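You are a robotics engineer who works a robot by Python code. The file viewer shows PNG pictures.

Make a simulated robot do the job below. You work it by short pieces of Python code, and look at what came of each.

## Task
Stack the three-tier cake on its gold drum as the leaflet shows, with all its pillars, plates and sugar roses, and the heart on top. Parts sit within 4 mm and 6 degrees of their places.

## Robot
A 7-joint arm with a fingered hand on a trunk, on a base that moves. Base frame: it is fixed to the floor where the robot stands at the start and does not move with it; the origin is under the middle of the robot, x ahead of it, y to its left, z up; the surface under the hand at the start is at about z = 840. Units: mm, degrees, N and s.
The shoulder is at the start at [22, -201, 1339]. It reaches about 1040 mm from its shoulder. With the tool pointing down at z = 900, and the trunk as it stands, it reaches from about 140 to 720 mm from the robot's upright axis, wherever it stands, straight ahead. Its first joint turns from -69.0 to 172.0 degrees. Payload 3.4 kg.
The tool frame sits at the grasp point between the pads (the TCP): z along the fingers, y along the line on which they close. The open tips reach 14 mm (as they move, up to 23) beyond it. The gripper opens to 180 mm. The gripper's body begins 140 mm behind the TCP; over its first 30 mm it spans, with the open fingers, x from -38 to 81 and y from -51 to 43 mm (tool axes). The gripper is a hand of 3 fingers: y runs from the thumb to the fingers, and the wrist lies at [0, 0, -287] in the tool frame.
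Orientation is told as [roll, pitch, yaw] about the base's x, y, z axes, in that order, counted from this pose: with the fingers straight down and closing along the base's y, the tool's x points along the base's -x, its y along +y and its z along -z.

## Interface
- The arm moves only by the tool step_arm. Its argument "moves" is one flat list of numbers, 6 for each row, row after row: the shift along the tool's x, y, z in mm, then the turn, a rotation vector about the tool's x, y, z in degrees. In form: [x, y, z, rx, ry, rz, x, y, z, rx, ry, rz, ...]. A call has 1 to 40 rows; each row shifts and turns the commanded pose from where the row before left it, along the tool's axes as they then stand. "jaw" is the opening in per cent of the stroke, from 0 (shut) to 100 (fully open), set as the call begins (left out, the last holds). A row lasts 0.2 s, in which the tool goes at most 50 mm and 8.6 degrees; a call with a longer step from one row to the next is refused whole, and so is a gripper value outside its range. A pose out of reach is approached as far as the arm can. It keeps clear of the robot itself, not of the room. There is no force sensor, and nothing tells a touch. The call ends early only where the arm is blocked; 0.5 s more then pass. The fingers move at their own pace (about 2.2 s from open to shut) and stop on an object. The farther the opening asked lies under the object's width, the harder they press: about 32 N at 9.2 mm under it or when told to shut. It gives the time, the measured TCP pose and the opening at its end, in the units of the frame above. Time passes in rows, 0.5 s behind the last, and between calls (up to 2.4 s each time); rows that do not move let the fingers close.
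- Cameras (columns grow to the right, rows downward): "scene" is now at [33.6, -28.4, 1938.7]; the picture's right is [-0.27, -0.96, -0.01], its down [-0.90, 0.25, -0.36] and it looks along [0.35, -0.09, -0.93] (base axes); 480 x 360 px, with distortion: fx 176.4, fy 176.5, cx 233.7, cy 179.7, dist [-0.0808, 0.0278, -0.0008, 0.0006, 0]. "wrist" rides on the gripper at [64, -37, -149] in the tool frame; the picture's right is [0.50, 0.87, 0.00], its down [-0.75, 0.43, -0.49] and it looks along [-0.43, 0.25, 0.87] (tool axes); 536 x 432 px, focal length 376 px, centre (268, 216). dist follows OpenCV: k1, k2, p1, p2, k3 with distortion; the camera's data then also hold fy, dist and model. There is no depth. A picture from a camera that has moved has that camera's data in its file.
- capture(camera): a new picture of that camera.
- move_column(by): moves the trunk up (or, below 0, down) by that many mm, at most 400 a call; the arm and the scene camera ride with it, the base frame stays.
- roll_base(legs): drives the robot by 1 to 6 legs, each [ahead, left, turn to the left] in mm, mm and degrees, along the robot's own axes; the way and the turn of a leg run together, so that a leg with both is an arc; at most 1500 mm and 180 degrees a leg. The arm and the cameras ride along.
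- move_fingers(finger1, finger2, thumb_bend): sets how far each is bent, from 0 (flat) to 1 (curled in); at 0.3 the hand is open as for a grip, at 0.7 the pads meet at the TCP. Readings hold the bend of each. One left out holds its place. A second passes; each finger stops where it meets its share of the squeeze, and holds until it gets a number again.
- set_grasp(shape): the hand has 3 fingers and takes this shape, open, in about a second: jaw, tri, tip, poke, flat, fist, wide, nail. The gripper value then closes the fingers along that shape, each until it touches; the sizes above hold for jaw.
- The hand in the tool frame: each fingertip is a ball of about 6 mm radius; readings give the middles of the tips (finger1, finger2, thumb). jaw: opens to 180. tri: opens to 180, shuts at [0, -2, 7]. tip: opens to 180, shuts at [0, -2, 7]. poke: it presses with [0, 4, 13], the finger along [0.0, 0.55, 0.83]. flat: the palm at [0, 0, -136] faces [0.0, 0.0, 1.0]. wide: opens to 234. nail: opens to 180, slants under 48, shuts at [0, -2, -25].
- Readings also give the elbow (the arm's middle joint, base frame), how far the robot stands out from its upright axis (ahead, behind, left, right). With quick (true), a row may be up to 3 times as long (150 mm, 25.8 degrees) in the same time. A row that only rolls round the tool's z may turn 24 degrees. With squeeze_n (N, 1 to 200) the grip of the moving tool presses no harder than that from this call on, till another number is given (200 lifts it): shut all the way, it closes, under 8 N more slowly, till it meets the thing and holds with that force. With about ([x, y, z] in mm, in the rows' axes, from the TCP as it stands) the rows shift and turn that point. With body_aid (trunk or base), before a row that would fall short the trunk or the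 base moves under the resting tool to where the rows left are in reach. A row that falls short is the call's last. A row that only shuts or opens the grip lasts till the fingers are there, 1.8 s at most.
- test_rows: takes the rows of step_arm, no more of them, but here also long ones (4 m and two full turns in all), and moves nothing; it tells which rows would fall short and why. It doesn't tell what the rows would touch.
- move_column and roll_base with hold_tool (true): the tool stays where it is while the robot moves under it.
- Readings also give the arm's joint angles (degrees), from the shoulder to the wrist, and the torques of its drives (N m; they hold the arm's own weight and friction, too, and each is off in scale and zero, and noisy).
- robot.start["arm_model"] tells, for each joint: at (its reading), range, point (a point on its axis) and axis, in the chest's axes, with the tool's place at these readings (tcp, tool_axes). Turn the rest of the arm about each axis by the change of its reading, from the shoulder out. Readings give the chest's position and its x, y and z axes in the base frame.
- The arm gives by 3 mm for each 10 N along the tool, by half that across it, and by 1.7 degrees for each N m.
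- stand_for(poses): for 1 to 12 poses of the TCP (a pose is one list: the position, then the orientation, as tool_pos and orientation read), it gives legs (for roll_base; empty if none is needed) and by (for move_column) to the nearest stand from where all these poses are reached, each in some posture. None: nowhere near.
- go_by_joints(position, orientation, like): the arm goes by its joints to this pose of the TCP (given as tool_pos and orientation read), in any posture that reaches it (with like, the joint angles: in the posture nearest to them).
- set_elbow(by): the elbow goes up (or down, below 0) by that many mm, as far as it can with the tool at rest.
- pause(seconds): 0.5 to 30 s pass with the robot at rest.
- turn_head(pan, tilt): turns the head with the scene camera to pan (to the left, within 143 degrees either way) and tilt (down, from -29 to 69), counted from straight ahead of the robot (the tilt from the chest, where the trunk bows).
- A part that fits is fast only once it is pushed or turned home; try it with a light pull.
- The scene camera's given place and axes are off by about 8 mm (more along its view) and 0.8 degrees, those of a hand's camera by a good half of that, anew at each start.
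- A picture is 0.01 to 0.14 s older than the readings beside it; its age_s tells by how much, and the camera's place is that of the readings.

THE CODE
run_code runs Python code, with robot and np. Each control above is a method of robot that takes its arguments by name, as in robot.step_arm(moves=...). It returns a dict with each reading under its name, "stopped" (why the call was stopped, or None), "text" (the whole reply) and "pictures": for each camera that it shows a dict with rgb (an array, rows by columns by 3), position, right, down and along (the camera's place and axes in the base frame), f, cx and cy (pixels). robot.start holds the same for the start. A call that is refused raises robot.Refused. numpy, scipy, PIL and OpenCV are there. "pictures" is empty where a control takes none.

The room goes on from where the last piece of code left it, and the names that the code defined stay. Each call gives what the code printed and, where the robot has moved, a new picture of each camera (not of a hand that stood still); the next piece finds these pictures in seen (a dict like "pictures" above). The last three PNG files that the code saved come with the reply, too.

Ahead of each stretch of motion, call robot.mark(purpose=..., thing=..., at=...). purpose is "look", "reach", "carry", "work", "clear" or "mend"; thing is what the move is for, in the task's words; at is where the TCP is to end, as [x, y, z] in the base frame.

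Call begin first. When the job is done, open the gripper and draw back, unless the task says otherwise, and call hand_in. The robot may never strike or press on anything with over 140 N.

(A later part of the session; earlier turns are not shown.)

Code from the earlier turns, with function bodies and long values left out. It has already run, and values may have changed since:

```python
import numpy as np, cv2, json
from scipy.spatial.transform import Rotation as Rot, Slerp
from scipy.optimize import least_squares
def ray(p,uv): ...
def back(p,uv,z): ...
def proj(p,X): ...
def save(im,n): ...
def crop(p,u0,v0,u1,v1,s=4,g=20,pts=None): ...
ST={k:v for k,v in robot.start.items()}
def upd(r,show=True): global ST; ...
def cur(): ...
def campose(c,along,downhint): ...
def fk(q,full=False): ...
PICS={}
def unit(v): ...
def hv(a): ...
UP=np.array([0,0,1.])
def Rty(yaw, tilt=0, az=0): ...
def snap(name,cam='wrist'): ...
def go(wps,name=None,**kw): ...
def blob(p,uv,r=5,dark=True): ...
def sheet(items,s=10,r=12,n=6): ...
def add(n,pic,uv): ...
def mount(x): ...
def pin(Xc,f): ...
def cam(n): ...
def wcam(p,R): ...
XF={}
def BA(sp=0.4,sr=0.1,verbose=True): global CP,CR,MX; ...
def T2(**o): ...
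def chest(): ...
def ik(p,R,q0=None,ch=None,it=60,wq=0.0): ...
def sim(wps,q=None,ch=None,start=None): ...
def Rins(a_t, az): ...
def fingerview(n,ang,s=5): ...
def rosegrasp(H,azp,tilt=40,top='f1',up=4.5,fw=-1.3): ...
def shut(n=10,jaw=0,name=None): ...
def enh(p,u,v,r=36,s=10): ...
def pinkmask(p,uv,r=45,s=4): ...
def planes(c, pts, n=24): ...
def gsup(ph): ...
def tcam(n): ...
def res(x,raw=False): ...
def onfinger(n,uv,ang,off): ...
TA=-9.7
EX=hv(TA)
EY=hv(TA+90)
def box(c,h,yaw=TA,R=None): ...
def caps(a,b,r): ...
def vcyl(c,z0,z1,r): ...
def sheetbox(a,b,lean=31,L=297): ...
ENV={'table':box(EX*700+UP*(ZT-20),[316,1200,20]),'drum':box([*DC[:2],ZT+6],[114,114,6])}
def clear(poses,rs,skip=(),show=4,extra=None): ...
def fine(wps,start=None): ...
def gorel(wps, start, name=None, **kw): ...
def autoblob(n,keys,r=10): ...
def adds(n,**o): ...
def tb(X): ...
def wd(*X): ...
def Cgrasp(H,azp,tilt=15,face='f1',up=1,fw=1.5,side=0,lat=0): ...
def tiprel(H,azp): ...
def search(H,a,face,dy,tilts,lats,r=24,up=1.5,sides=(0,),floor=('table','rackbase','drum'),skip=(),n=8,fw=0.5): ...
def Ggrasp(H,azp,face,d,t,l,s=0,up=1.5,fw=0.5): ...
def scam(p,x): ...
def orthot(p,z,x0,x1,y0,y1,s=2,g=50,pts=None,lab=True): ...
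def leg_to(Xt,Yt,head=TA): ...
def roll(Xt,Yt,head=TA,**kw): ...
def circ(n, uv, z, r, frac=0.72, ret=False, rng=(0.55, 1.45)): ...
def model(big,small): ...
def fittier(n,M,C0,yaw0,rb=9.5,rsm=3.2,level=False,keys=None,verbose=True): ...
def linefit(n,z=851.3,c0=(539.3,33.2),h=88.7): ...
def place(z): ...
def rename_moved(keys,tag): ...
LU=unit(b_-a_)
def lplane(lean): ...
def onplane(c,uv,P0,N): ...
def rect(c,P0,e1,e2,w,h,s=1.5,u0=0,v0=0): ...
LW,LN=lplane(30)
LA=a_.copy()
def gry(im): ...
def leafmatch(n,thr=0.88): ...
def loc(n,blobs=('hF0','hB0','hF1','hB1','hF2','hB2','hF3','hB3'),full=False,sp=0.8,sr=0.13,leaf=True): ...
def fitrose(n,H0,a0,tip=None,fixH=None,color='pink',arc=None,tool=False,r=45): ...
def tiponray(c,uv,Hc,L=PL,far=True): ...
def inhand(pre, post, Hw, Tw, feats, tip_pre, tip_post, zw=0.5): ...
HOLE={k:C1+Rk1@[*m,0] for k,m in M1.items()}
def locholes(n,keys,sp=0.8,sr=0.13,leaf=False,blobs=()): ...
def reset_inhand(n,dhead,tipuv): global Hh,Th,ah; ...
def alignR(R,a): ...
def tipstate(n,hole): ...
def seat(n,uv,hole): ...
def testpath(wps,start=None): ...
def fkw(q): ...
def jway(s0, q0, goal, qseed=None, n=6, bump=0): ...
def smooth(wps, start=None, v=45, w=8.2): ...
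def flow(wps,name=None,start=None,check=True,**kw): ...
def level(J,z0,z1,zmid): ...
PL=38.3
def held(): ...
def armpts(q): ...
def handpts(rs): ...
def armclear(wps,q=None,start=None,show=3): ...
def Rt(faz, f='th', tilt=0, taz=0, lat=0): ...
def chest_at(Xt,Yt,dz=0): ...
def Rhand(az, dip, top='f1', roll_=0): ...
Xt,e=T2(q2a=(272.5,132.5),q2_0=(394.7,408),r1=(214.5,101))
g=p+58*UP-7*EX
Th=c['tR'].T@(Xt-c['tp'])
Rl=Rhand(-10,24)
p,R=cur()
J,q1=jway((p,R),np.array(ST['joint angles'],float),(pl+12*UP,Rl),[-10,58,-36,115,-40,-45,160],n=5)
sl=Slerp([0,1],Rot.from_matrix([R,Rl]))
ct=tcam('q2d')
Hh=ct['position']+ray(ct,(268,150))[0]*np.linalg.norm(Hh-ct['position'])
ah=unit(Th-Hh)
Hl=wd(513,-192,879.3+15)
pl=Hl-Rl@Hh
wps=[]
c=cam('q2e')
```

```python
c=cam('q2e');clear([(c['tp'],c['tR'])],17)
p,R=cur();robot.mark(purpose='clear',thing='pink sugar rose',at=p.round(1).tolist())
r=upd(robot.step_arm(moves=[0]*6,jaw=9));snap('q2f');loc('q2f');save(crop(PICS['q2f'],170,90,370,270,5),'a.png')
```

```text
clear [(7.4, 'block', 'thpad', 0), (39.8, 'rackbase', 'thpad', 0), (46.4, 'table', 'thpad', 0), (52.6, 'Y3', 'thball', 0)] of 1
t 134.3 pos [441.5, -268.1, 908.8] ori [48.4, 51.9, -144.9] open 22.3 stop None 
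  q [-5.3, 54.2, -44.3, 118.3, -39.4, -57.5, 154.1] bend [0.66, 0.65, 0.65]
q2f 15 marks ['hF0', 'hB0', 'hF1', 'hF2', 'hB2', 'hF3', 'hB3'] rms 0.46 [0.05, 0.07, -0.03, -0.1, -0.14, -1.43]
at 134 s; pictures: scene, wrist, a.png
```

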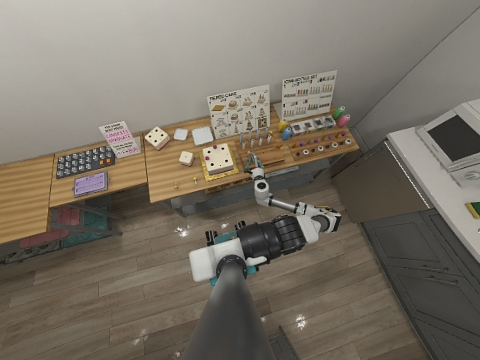

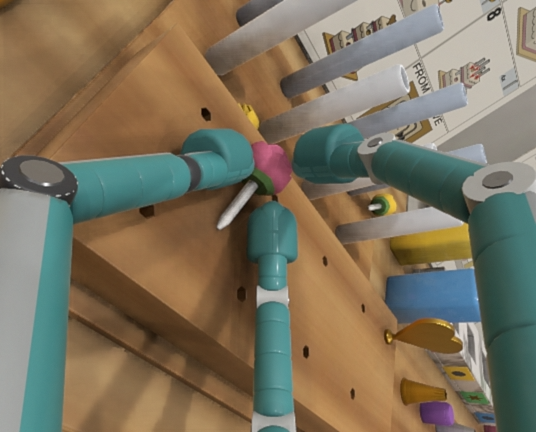

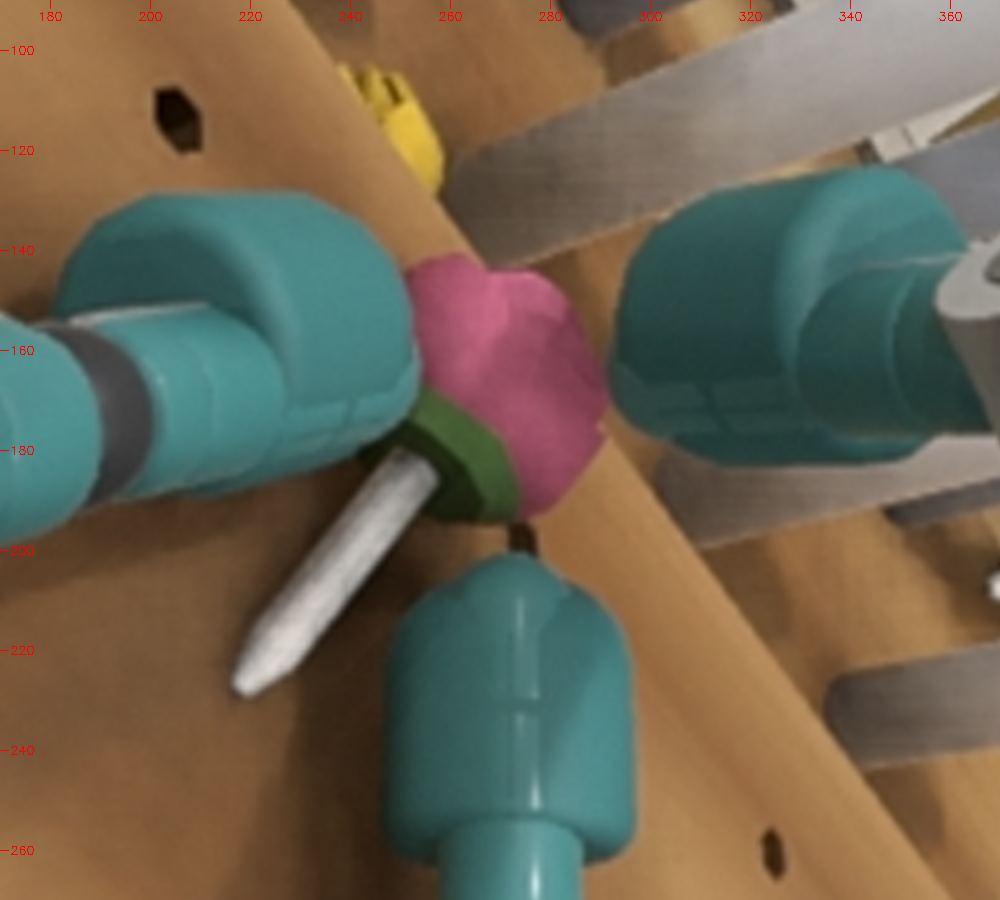

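```python
c=cam('q2f');H=back(c,np.array([267.,167.]),892.4);T=back(c,np.array([219.,228.]),881.2);print(tb(H),tb(T),np.linalg.norm(T-H))
a=unit(T-H);azp=np.degrees(np.arctan2(a[1],a[0]));print('azp',azp-TA)
pc,Rcg=Cgrasp(H,azp,15,'f1',up=1.3,fw=1.0);prec=pc-32*Rcg[:,2]
clear([(pc,Rcg),(prec,Rcg)],24,show=6)
p,R=cur();sl=Slerp([0,1],Rot.from_matrix([R,Rcg]))
wps=[(p+np.array([-3,0,14.]),R,14,4),((p+prec)/2+10*UP,sl(0.4).as_matrix()),(prec,Rcg)]
ENV['P2']=caps(H,H+1*a,13.5);ENV['P2p']=caps(H,T,2.5)
clear(fine(wps),24,show=6);armclear(wps);testpath(wps+[(pc,Rcg)]);sim(wps+[(pc,Rcg)])
```

```text
[ 505.3 -196.1  892.4] [ 466.  -192.7  881.2] 40.996161792055425
azp 174.96641036547206
  clear [(2.1, 'S1', 'f1mid', 0), (2.5, 'block', 'f1ball', 0), (13.5, 'Y3', 'f1pad', 0), (23.9, 'Y3p', 'f1pad', 0), (25.0, 'S0', 'f1prox', 0), (34.9, 'rackbase', 'f1ball', 0)] of 2
  clear [(6.1, 'S1', 'f1mid', 29), (12.4, 'block', 'thpad', 0), (13.2, 'P2', 'f2ball', 0), (15.5, 'P2p', 'f2ball', 0), (26.4, 'S0', 'f1mid', 29), (39.6, 'Y3', 'f1ball', 29)] of 30
  arm [(146.5, 'L1', 5, 17), (149.6, 'L0', 5, 17), (154.3, 'block', 5, 0)] q [  56.   41.  -53.   84.   73. -110.  100.] ikerr 0.0
['every row is in reach', 'fingertips at the last pose, as now bent (base frame): [[479.0, -283.0, 889.0], [453.0, -292.0, 895.0], [460.0, -264.0, 895.0]]']
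  sim [ 438.5 -268.1  922.8] [ -6.  56. -43. 120. -38. -58. 154.] err 0.1 elbow [ -95.7 -383.4 1105.5]
  sim [ 457.7 -274.4  930.2] [ 21.  60. -46. 128.  24. -77. 126.] err 0.0 elbow [  -2.  -413.2 1147. ]
  sim [ 473.9 -280.8  931.7] [  56.   40.  -53.   84.   73. -111.  100.] err 0.1 elbow [ 182.2 -351.9 1180. ]
  sim [ 465.9 -278.7  900.8] [  52.   40.  -52.   84.   70. -109.   99.] err 0.0 elbow [ 173.3 -348.  1161.9]
at 134 s; pictures: scene, wrist
```

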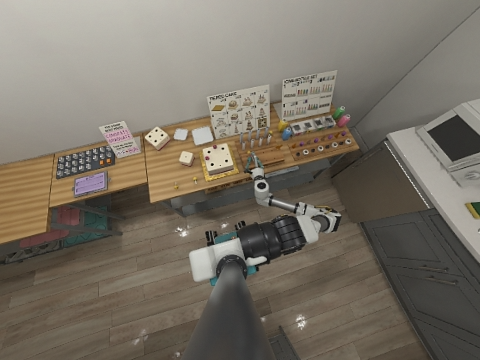

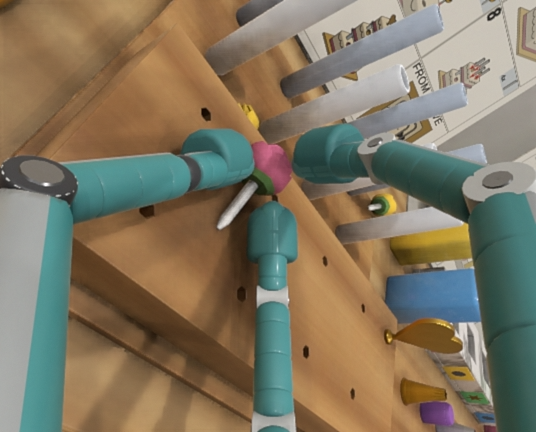

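```python
H=H+1.5*a*[1,1,0]
pc,Rcg=Ggrasp(H,azp,'f1',7,13,0,up=1.3,fw=1.0);prec=pc-32*Rcg[:,2]
clear([(pc,Rcg),(prec,Rcg)],24,show=6,skip=('P2','P2p'))
sl=Slerp([0,1],Rot.from_matrix([R,Rcg]))
wps=[(p+np.array([-3,0,14.]),R,14,4),((p+prec)/2+10*UP,sl(0.4).as_matrix()),(prec,Rcg)]
clear(fine(wps),24,show=6)
robot.mark(purpose='reach',thing='pink sugar rose',at=pc.round(1).tolist())
flow(wps,'q2g',start='q2f',jaw=15)
loc('q2g');c=cam('q2g');save(crop(PICS['q2g'],170,70,370,270,5,pts=[proj(c,H),proj(c,T)]),'a.png')
```

```text
clear [(3.3, 'block', 'f1ball', 0), (10.6, 'S1', 'f1mid', 0), (14.7, 'Y3', 'f1pad', 0), (18.4, 'S0', 'f1prox', 0), (25.4, 'Y3p', 'f1pad', 0), (35.7, 'rackbase', 'f1ball', 0)] of 2
  clear [(12.4, 'block', 'thpad', 0), (13.2, 'P2', 'f2ball', 0), (13.7, 'S1', 'f1mid', 28), (15.5, 'P2p', 'f2ball', 0), (21.5, 'S0', 'f1mid', 28), (40.7, 'Y3', 'f1ball', 28)] of 29
t 137.4 pos [470.7, -281.6, 932.3] ori [-8.2, -10.0, -157.1] open 35.7 stop None 
  q [56.5, 43.1, -55.3, 88.4, 74.4, -108.0, 96.3] bend [0.62, 0.62, 0.62]
  rows 12 err [-0.5 -1.5  0.3] [ 0.4 -0.2 -0.1] elbow [170.9, -365.4, 1186.2]
q2g 7 marks ['hF0', 'hB0', 'hF1', 'hB1', 'hB2', 'hF3', 'hB3'] rms 0.38 [0.05, -0.01, -0.03, 0.44, 0.59, -0.05]
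at 137 s; pictures: scene, wrist, a.png
```

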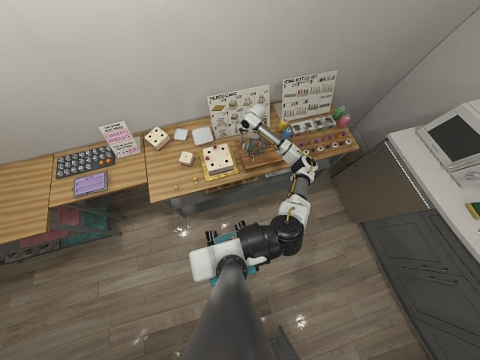

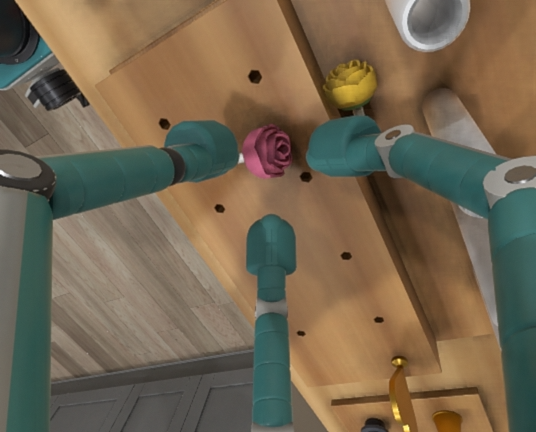

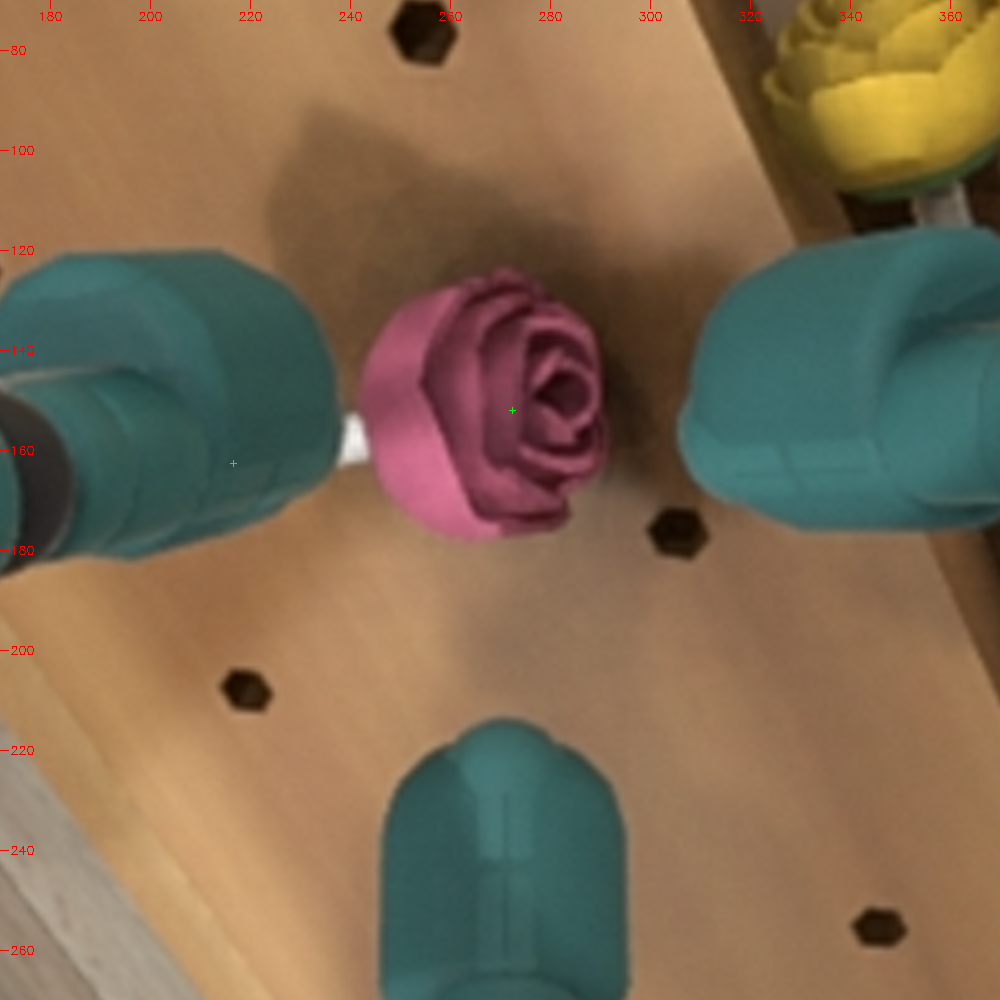

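```python
H,e=T2(q2f=(267,167),q2g=(267.3,151));print(tb(H),e, tb(back(cam('q2g'),np.array([267.3,151]),892.4)))
H=(H+back(cam('q2g'),np.array([267.3,151]),892.4))/2
a=unit(T-H);azp=np.degrees(np.arctan2(a[1],a[0]));print('azp',azp-TA,np.linalg.norm(T-H))
pc,Rcg=Ggrasp(H,azp,'f1',5,14,0,up=1.3,fw=1.0)
clear([(pc,Rcg)],24,show=4,skip=('P2','P2p'))
flow([(pc,Rcg,10,3)],'q2h',start='q2g')
loc('q2h');c=cam('q2h');print('tcp err',tb(c['tp']-pc));print('tips',((c['tp']+np.array(ST['fingertips'])@c['tR'].T-H)@np.c_[hv(azp),hv(azp+90),UP]).round(1))
save(crop(PICS['q2h'],190,100,360,260,6,pts=[proj(c,H),proj(c,T)]),'a.png')
```

```text
[ 502.5 -194.   894.6] 0.4 [ 501.7 -194.5  892.4]
azp 177.42751463613223 38.12633119128571
  clear [(4.0, 'block', 'f1ball', 0), (13.2, 'S1', 'f1prox', 0), (15.7, 'S0', 'f1prox', 0), (15.9, 'Y3', 'f1pad', 0)] of 1
t 138.9 pos [462.6, -273.6, 901.9] ori [-7.8, -11.5, -156.3] open 35.7 stop None 
  q [57.1, 43.7, -61.1, 88.3, 75.2, -104.2, 96.7] bend [0.62, 0.62, 0.62]
  rows 4 err [-0.3  2.7  0. ] [-0.3 -0.1  0.2] elbow [168.2, -367.1, 1186.1]
q2h 7 marks ['hF0', 'hB0', 'hF1', 'hB1', 'hB2', 'hF3', 'hB3'] rms 0.26 [0.1, 0.01, 0.02, 0.23, -1.61, 0.31]
tcp err [-0.2  1.   0.3]
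tips [[-21.4  -2.9  -3.3]
 [  9.9  20.5   4.6]
 [ 13.8 -20.3   5.3]]
at 139 s; pictures: scene, wrist, a.png
```

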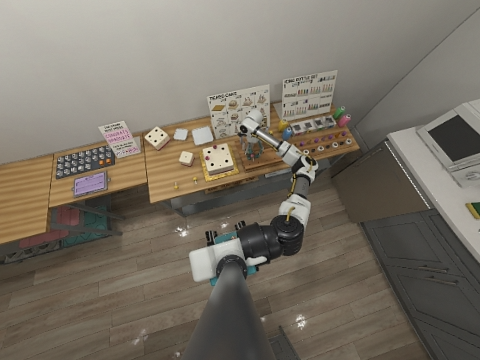

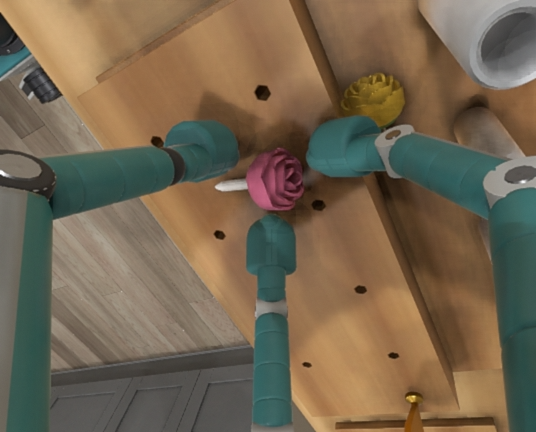

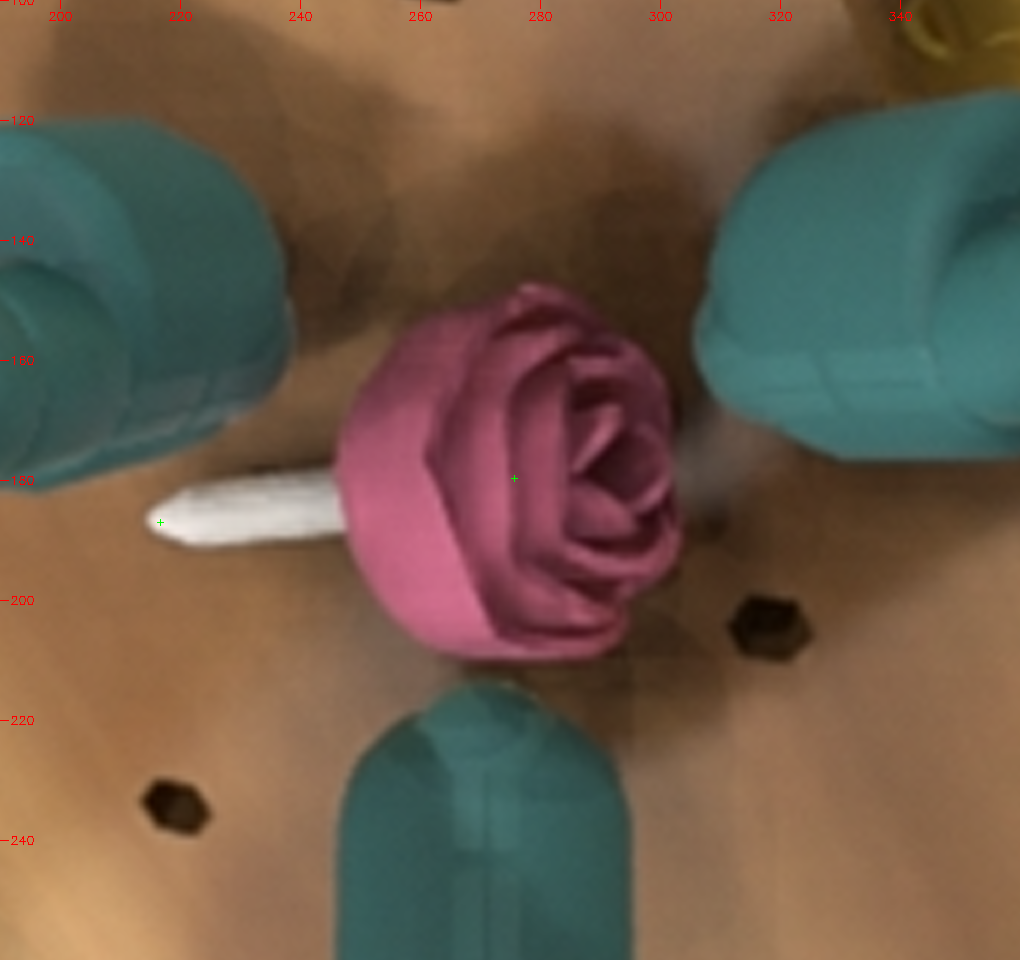

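```python
shut(6,name='q2i');loc('q2i')
save(np.hstack([crop(PICS[n],205,130,325,230,6,g=10) for n in('q2h','q2i')]),'a.png')
```

```text
t 140.2 pos [462.7, -276.3, 902.1] ori [-7.8, -11.5, -156.3] open 22.5 stop None 
  q [57.1, 43.7, -61.1, 88.2, 75.2, -104.2, 96.6] bend [0.65, 0.66, 0.65]
  tips [[15.0, 8.5, 6.5], [-13.5, 8.0, 7.0], [0.1, -16.1, 6.9]]
q2i 7 marks ['hF0', 'hB0', 'hF1', 'hB1', 'hB2', 'hF3', 'hB3'] rms 1.03 [0.16, -0.01, -0.03, 0.16, 0.21, -0.05]
at 140 s; pictures: scene, wrist, a.png
```

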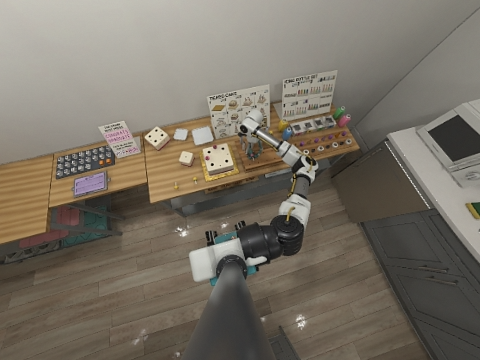

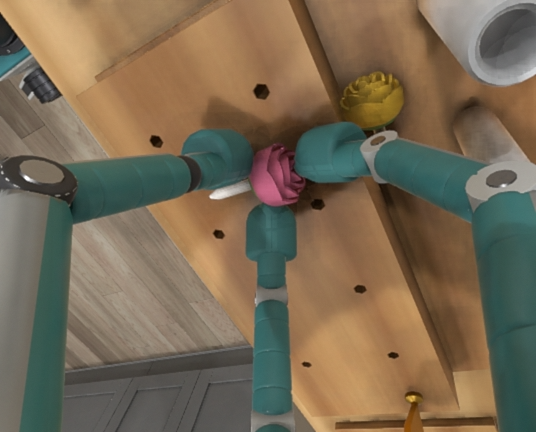

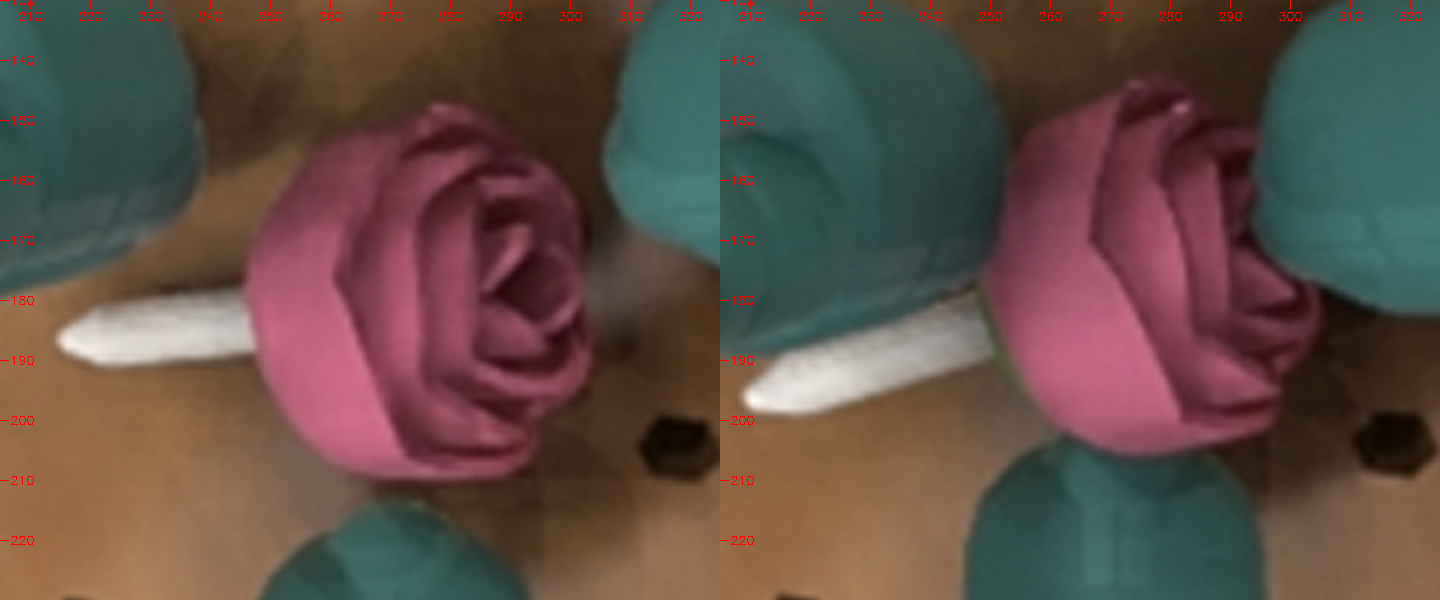

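```python
T=T2(q2f=(217.5,228.5),q2h=(214.8,186.8));print(tb(T[0]),T[1]);T=T[0]
H,e=T2(q2f=(267,167),q2g=(267.3,151),q2h=(275,179.5));print(tb(H),e,np.linalg.norm(T-H))
Hh,Th,ah=inhand('q2h','q2i',H,T,[((261.2,175.5),(266.8,170.3),1),((272.5,205.5),(282,200),0.8),((277,148.5),(274.5,144.3),0.3),((285,181.5),(290,177),1)],(215.2,186.8),(209.4,196.3))
print(proj(tcam('q2i'),Hh),PL)
hole=HOLE['R'];ENV.pop('P2');ENV.pop('P2p')
q=np.array(ST['joint angles'],float)
for az in (-30,-20,-10,0,10,20):
    Ri=Rins(ah,az+TA);pi_=hole-11*UP-Ri@Th
    o=clear([(pi_,Ri)],17,show=0);q1,e=ik(pi_,Ri,[9,44,-54,119,-40,-58,144],it=150);print(az,Ri[:,2].round(2),[x[:3] for x in o[:3]],q1.round(),round(e))
```

```text
[ 465.2 -192.1  881.3] 0.2
[ 502.4 -193.9  894.6] 0.5 39.56006051340657
before [1.  1.4 7.4] [-25.2 -17.6  28.2] (triangulated [-25.8 -17.8  29.3] ) after [3.1 0.9 7.1] [-27.3 -18.7  20.1] turn [  8.1 -10.   -3.7] angle to z 70.2 res 1.93
[277.  175.9] 38.3
-30 [ 0.7 -0.6 -0.3] [(3.9, 'tier1', 'thpad'), (45.4, 'rL', 'thprox'), (57.2, 'rB', 'thpad')] [ 15.  17. -56. 104. -49. -91. 139.] 0
-20 [ 0.8 -0.5 -0.3] [(3.9, 'tier1', 'thpad'), (61.7, 'rL', 'thmid'), (61.9, 'rB', 'thpad')] [ 13.  25. -57. 111. -45. -83. 138.] 0
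-10 [ 0.9 -0.3 -0.3] [(3.9, 'tier1', 'thpad'), (65.6, 'rB', 'thpad'), (73.1, 'rL', 'thmid')] [ 12.  33. -57. 116. -41. -73. 138.] 0
0 [ 0.9 -0.2 -0.3] [(3.9, 'tier1', 'thpad'), (69.2, 'rB', 'thpad'), (81.6, 'rL', 'thmid')] [ 11.  42. -57. 118. -38. -61. 139.] 0
10 [ 0.9  0.  -0.3] [(3.9, 'tier1', 'thpad'), (71.6, 'rB', 'thball'), (76.2, 'block', 'f2prox')] [ 11.  50. -56. 119. -36. -48. 141.] 0
20 [ 0.9  0.2 -0.3] [(3.9, 'tier1', 'thpad'), (72.4, 'block', 'f2prox'), (74.0, 'rB', 'thball')] [ 12.  56. -55. 117. -36. -32. 144.] 0
at 140 s; pictures: none, as the robot has not moved
```

```python
Ri=Rins(ah,0+TA);g=hole+20*UP-Ri@Th
c=cam('q2i');p,R=c['tp'],c['tR'];sl=Slerp([0,1],Rot.from_matrix([R,Ri]))
wps=[(p+22*UP,R,11,4),(p+50*UP-5*EX+8*EY,sl(0.12).as_matrix(),25,7),(wd(505,-140,990),sl(0.5).as_matrix(),30,7),(wd(520,-65,1003),sl(0.9).as_matrix(),30,7),(g+10*UP,Ri,20,5),(g,Ri,10,4)]
clear(fine(wps,(p,R))[3:],17,extra=held(),show=6);armclear(wps)
robot.mark(purpose='carry',thing='pink sugar rose',at=(hole-11*UP-Ri@Th).round(1).tolist())
r=flow(wps,'q2j',start='q2i')
if r:
    locholes('q2j',['AFL','ABL','AR','ABR','AFR','AF'],leaf=True);c=tipstate('q2j',hole)
    save(crop(PICS['q2j'],160,130,325,260,6,g=10,pts=[proj(tcam('q2j'),Th),proj(tcam('q2j'),Hh),proj(c,hole)]),'a.png')
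```

```text
clear [(18.0, 'tier1', 'held', 32), (26.2, 'S0', 'f1mid', 0), (27.3, 'S1', 'f1mid', 0), (31.0, 'block', 'held', 0), (47.2, 'Y3', 'f1ball', 0), (58.2, 'Y3p', 'f1ball', 0)] of 33
  arm [(137.5, 'L1', 5, 0), (138.8, 'L0', 5, 0), (139.2, 'S1', 5, 0)] q [ 21.  47. -67. 123. -34. -68. 143.] ikerr 0.1
t 144.1 pos [519.5, -124.5, 989.4] ori [56.3, 52.1, -127.4] open 23.1 stop None 
  q [25.1, 47.4, -71.2, 122.4, -32.9, -69.5, 145.1] bend [0.65, 0.66, 0.65]
  rows 16 err [ 2.  -0.1 -1.1] [-0.1  0.1  0.1] elbow [40.6, -360.8, 1082.7]
q2j 32 marks ['AR', 'AFR'] rms 0.21 [0.13, 0.02, -0.12, -0.3, 1.18, 1.14]
tip rel hole: along view 0.69 across 1.85 up 20.07 axis [-0.002, 0.0, -1.0]
at 144 s; pictures: scene, wrist, a.png
```

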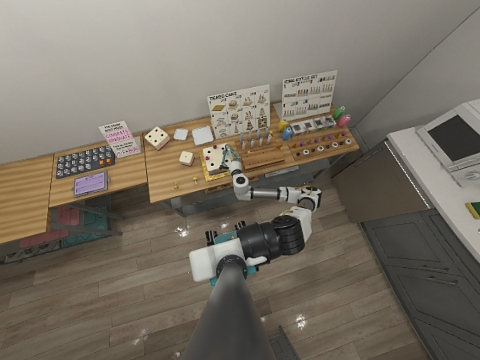

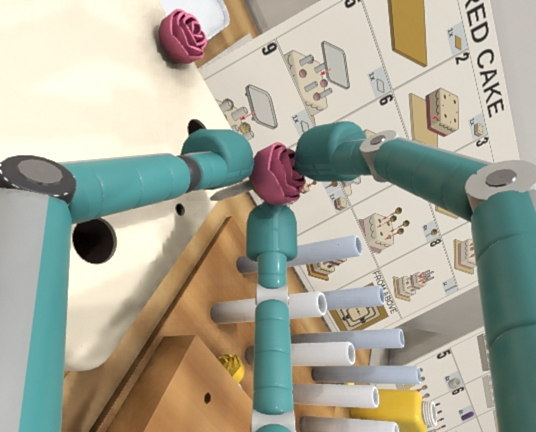

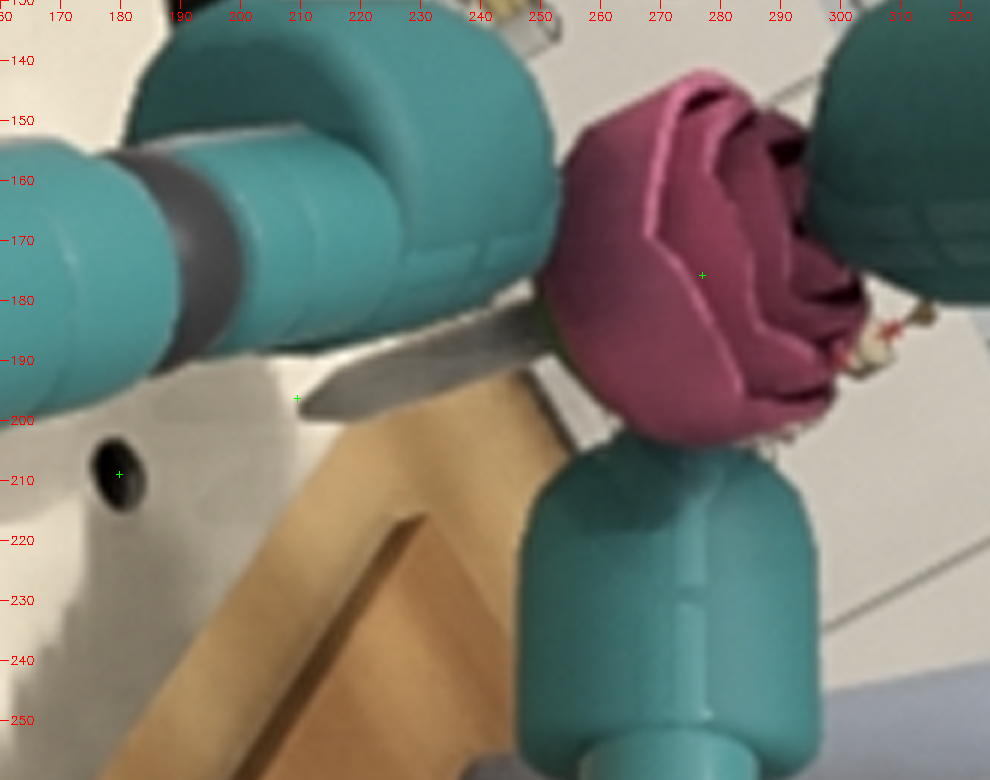

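```python
reset_inhand('q2j',np.array([1.2,-1.2]),(210.3,198.3));c=tipstate('q2j',hole)
Ri=alignR(c['tR'],ah);g=hole+2.5*UP-Ri@Th
gorel([(g,Ri,7,3)],'q2j','q2k')
locholes('q2k',['AFL','ABL','ABR','AFR','AF'],leaf=True);c=tipstate('q2k',hole)
save(crop(PICS['q2k'],180,160,270,230,11,g=10,pts=[proj(tcam('q2k'),Th),proj(c,hole)]),'a.png')
```

```text
head [3.8 1.2 7.2] tip [-27.5 -17.9  19. ] angle 72.2
tip rel hole: along view 0.11 across 0.79 up 20.68 axis [-0.042, -0.017, -0.999]
t 145.1 pos [517.1, -125.2, 973.1] ori [58.4, 54.3, -125.8] open 23.1 stop None 
  q [23.0, 47.6, -71.8, 118.7, -38.7, -66.2, 151.1] bend [0.65, 0.66, 0.65]
  err [ 0.  -0.7  1. ] [-0.1  0.1  0. ]
q2k 30 marks ['ABR', 'AFR'] rms 0.18 [0.12, 0.11, -0.02, -0.57, 0.36, -0.74]
tip rel hole: along view -0.41 across -0.60 up 2.77 axis [-0.003, 0.001, -1.0]
at 145 s; pictures: scene, wrist, a.png
```

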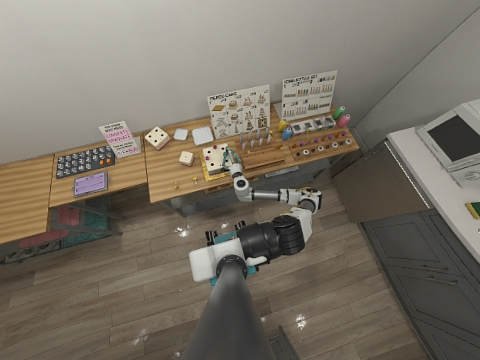

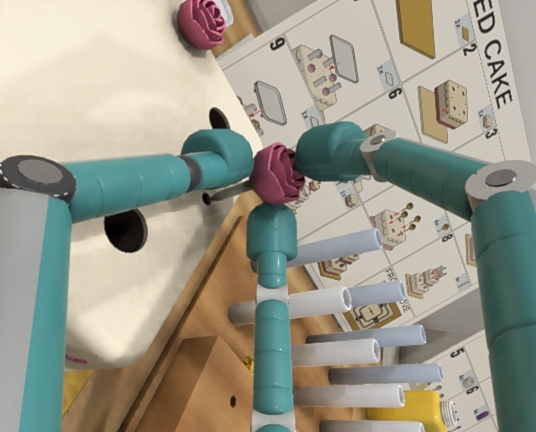

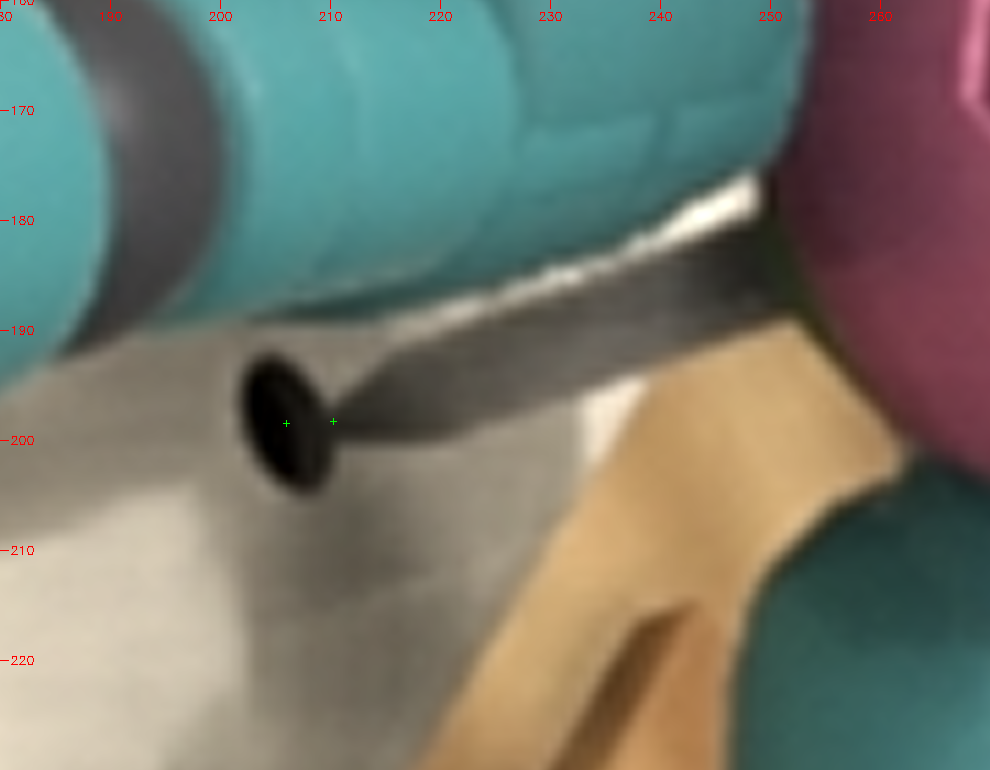

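```python
Ri=c['tR'];g=hole-4*UP-Ri@Th
gorel([(g,Ri,3,3)],'q2k','q2l')
locholes('q2l',['AFL','ABL','ABR','AFR','AF'],leaf=True);c=tipstate('q2l',hole)
save(np.hstack([crop(PICS[n],190,130,320,230,6,g=10,pts=[proj(tcam(n),Th),proj(cam(n),hole)]) for n in('q2k','q2l')]),'a.png')
```

```text
t 146.1 pos [516.6, -125.5, 964.7] ori [58.5, 54.4, -125.7] open 23.7 stop None 
  q [22.5, 47.3, -71.8, 117.5, -39.6, -65.5, 151.8] bend [0.65, 0.66, 0.65]
  err [-0.6 -0.9 -0.9] [-0.1 -0.2  0. ]
q2l 30 marks ['ABR', 'AFR'] rms 0.19 [0.07, 0.14, -0.04, 0.28, 0.72, 0.28]
tip rel hole: along view -0.11 across -0.34 up -4.59 axis [-0.002, 0.001, -1.0]
at 146 s; pictures: scene, wrist, a.png
```

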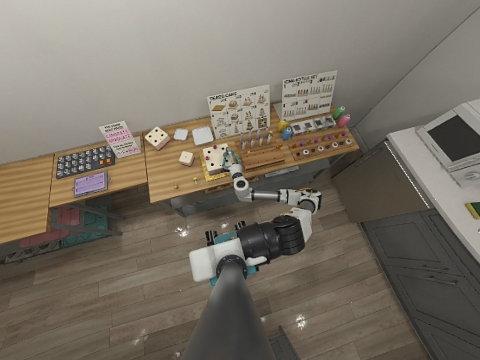

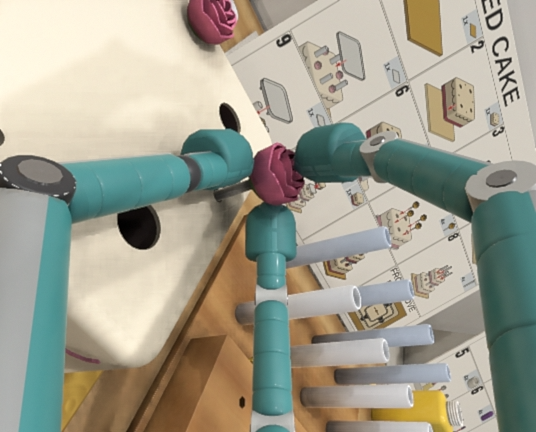

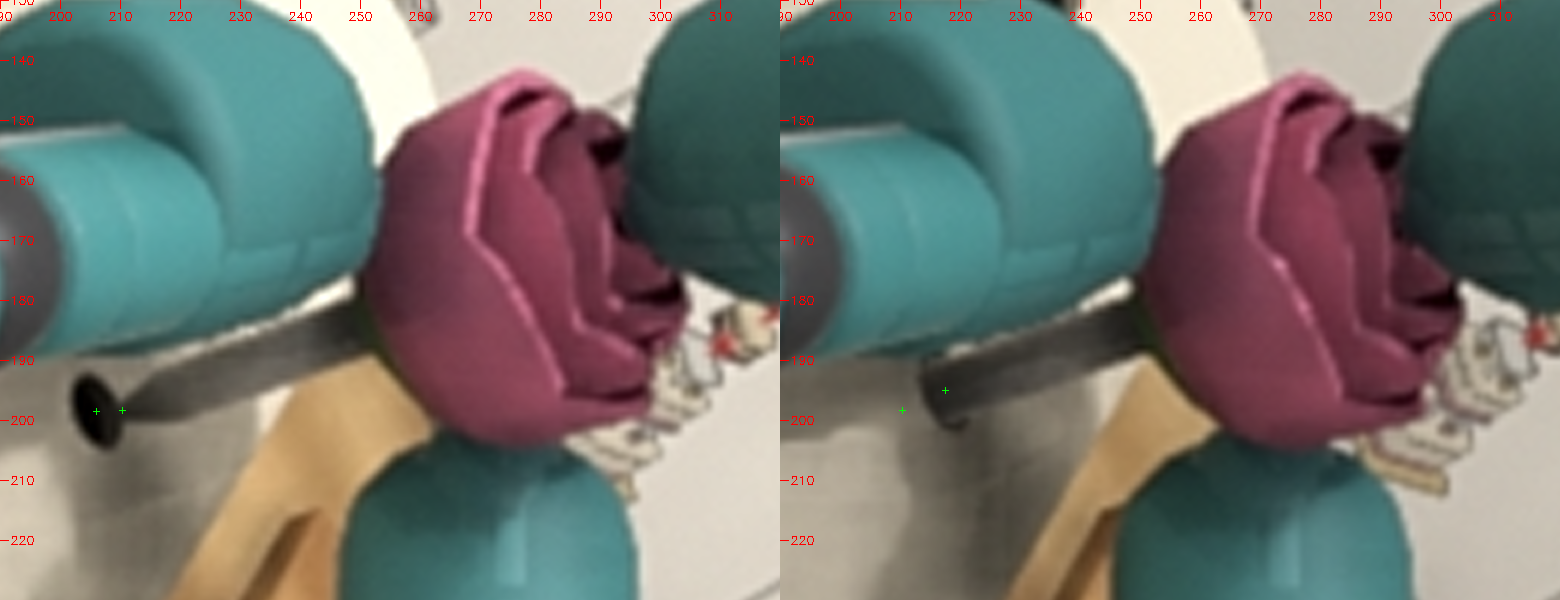

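```python
Ri=c['tR'];g=hole-11*UP-Ri@Th;clear([(g,Ri)],17)
gorel([(g,Ri,4,3)],'q2l')
p,R=cur();g2=p-14*EX+7*UP
robot.mark(purpose='clear',thing='pink sugar rose',at=g2.round(1).tolist())
go([(p+0.5*UP,R,1,3),(p+1.5*UP,R,1,3),(p+2.5*UP,R,1,3),(p+3*UP-2*EX,R,3,3),(g2,R,7,3)],'q2m',jaw=16)
locholes('q2m',['AFL','ABL','ABR','AFR','AF'],leaf=True)
save(crop(PICS['q2m'],160,110,330,250,6,g=10,pts=[proj(cam('q2m'),hole+10.5*UP)]),'a.png')
```

```text
clear [(3.1, 'tier1', 'thpad', 0), (69.1, 'rB', 'thball', 0), (78.3, 'block', 'f2prox', 0), (81.3, 'rL', 'thmid', 0)] of 1
t 147.0 pos [516.3, -125.1, 958.2] ori [58.4, 54.4, -125.8] open 23.7 stop None 
  q [22.1, 47.1, -71.8, 116.7, -40.3, -65.1, 152.4] bend [0.65, 0.66, 0.65]
  err [-0.9 -0.5 -0.4] [-0.  -0.1  0. ]
t 149.6 pos [503.4, -122.9, 965.0] ori [58.6, 54.3, -125.7] open 37.1 stop None 
  q [21.5, 48.1, -72.5, 119.3, -40.9, -66.9, 152.2] bend [0.62, 0.62, 0.62]
  err [ 0.9 -0.2 -0.2] [-0.1 -0.  -0.1]
q2m 35 marks ['ABR', 'AFR', 'AF'] rms 0.23 [0.12, 0.04, 0.0, -0.53, 0.5, -0.21]
at 150 s; pictures: scene, wrist, a.png
```

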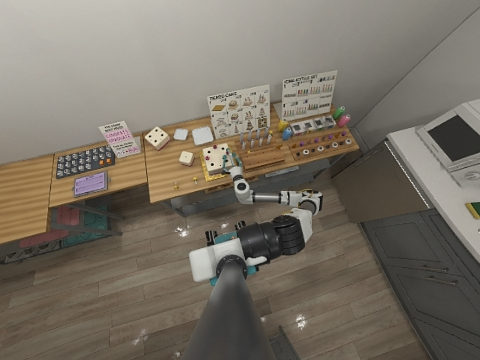

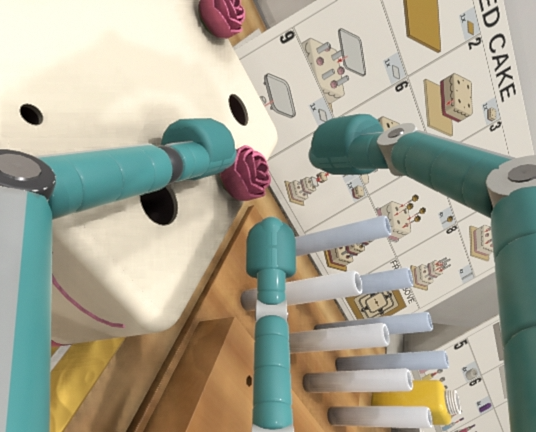

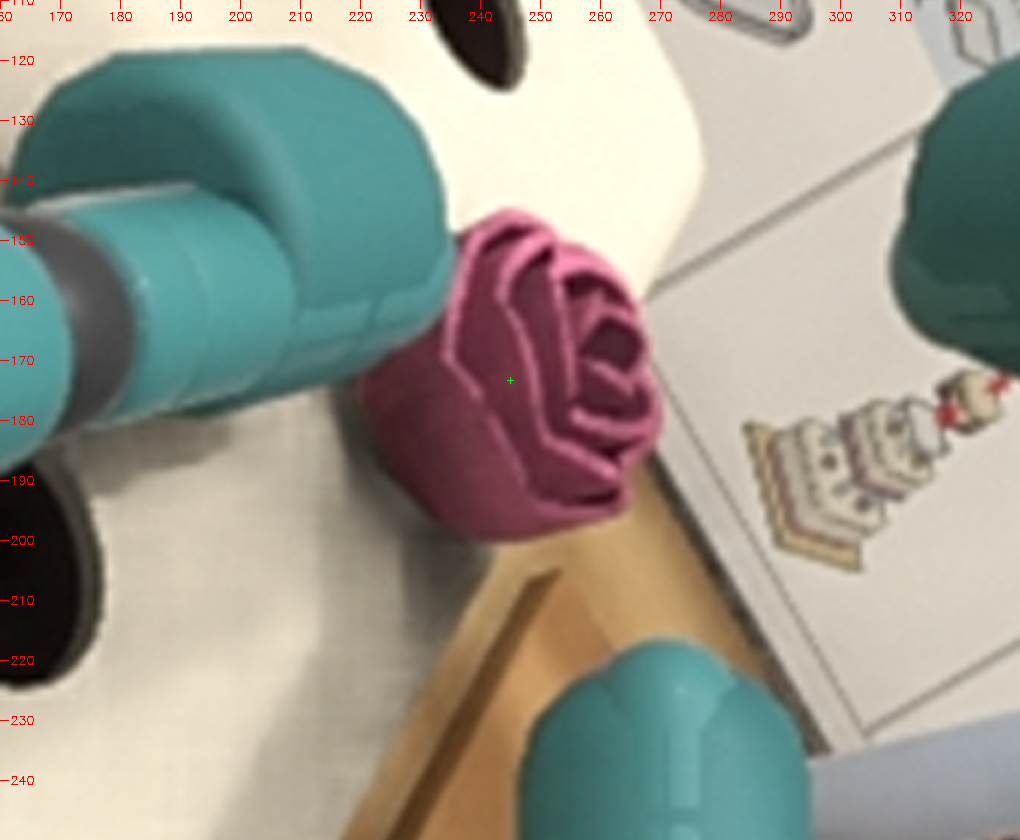

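```python
print(seat('q2m',np.array([244.5,173.]),hole));ENV['rR']=caps(hole+10*UP,hole+11*UP,13.5)
print(tb(LA),tb(LU),tb(LW),tb(LA+421*LU))
n2=unit(wd(-0.0147,1,0));P0=wd(745,-517,843)
for n,uvs in (('r1',[(452,268.5),(469.5,331)]),('p3e',[(240,283),(251,431)]),('w0',[(116,259),(1,423)])):
    for uv in uvs: print(n,uv,tb(onplane(cam(n),np.array(uv,float),P0,n2)))
save(np.hstack([crop(PICS['r1'],400,220,536,432,4),crop(PICS['q2d'],230,270,400,432,4.)[:0].reshape(0,0,3) if 0 else crop(PICS['q2a'],250,220,420,432,4)]),'a.png')
save(np.hstack([PICS['q2j']['rgb'],PICS['s8']['rgb'][:1].repeat(432,0)[:,:10]]),'b.png')
```

```text
head centre over the top 10.3, off axis px [0.2 0.4]
10.311851684660143
[724.9   7.2 845.9] [ 0. -1. -0.] [ 0.5 -0.   0.9] [ 725.6 -413.8  843.9]
r1 (452, 268.5) [[ 742.5 -517.   843.6]]
r1 (469.5, 331) [[ 721.2 -517.3  938.4]]
p3e (240, 283) [[ 747.4 -517.   845.6]]
p3e (251, 431) [[ 789.7 -516.3  978.7]]
w0 (116, 259) [[ 724.7 -517.3  864.1]]
w0 (1, 423) [[ 963.5 -513.8  991. ]]
at 150 s; pictures: a.png, b.png
```

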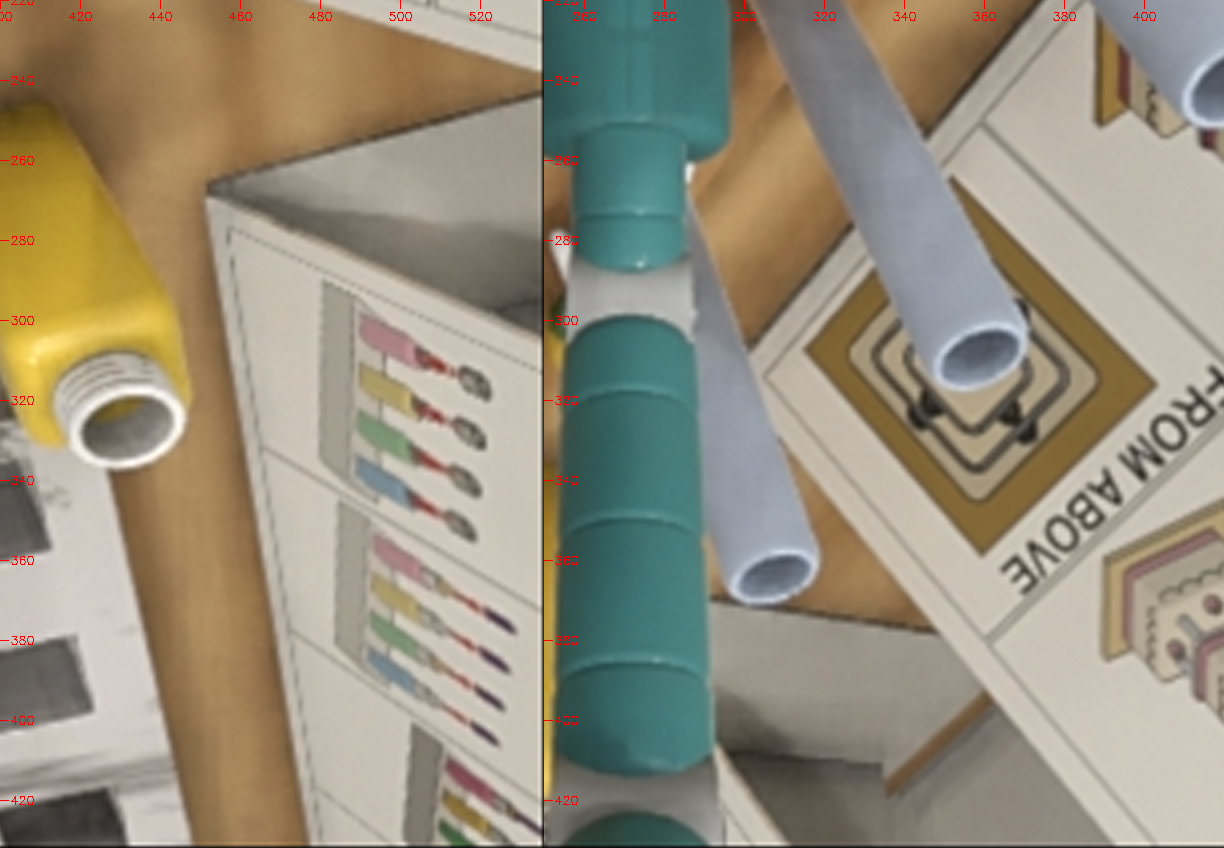

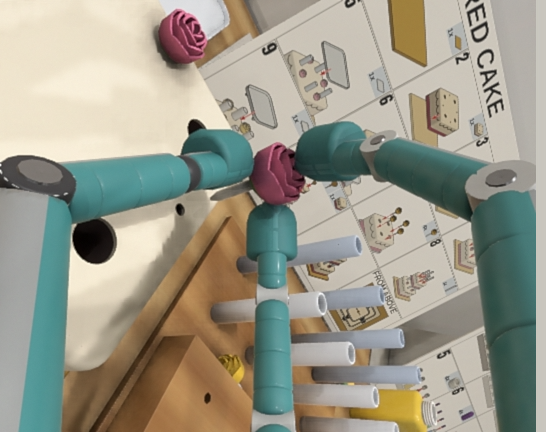

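```python
save(np.hstack([crop(PICS['q2m'],400,270,536,432,5),crop(PICS['q2f'],400,70,536,232,5)]),'a.png')
def edgefit(obs,x0):
    def f(x):
        A=wd(x[0],x[1],844);d=unit(wd(np.tan(np.radians(x[2])),np.tan(np.radians(x[3])),1));o=[]
        for n,uvs in obs.items():
            q=proj(cam(n),np.array([A+5*d,A+80*d]));t=unit(q[1]-q[0]);o+=[(np.array(u)-q[0])@[-t[1],t[0]] for u in uvs]
        return np.array(o)
    s=least_squares(f,x0);print(s.x.round(1),s.fun.round(1));return s.x
e2=edgefit(dict(r1=[(452,268.7),(535,306)],w0=[(116,259),(1,423)],p3e=[(240,283),(251,431)]),[743,-517,30,0])
e1=edgefit(dict(r1=[(424,203),(535,237.5)],w0=[(180,287),(105,431)],p3e=[(328,222),(400,390)],p3a=[(344,288),(399,431)]),[725,-413,30,0])
```

```text
[ 746.3 -517.5   26.    -1.9] [ 2.1 -4.6 -1.5 -2.2 -0.7  4.5]
[ 724.  -413.2   29.8    0.6] [-0.6  0.7 -0.3  1.3 -0.3 -2.7 -0.2  2. ]
at 150 s; pictures: a.png
```

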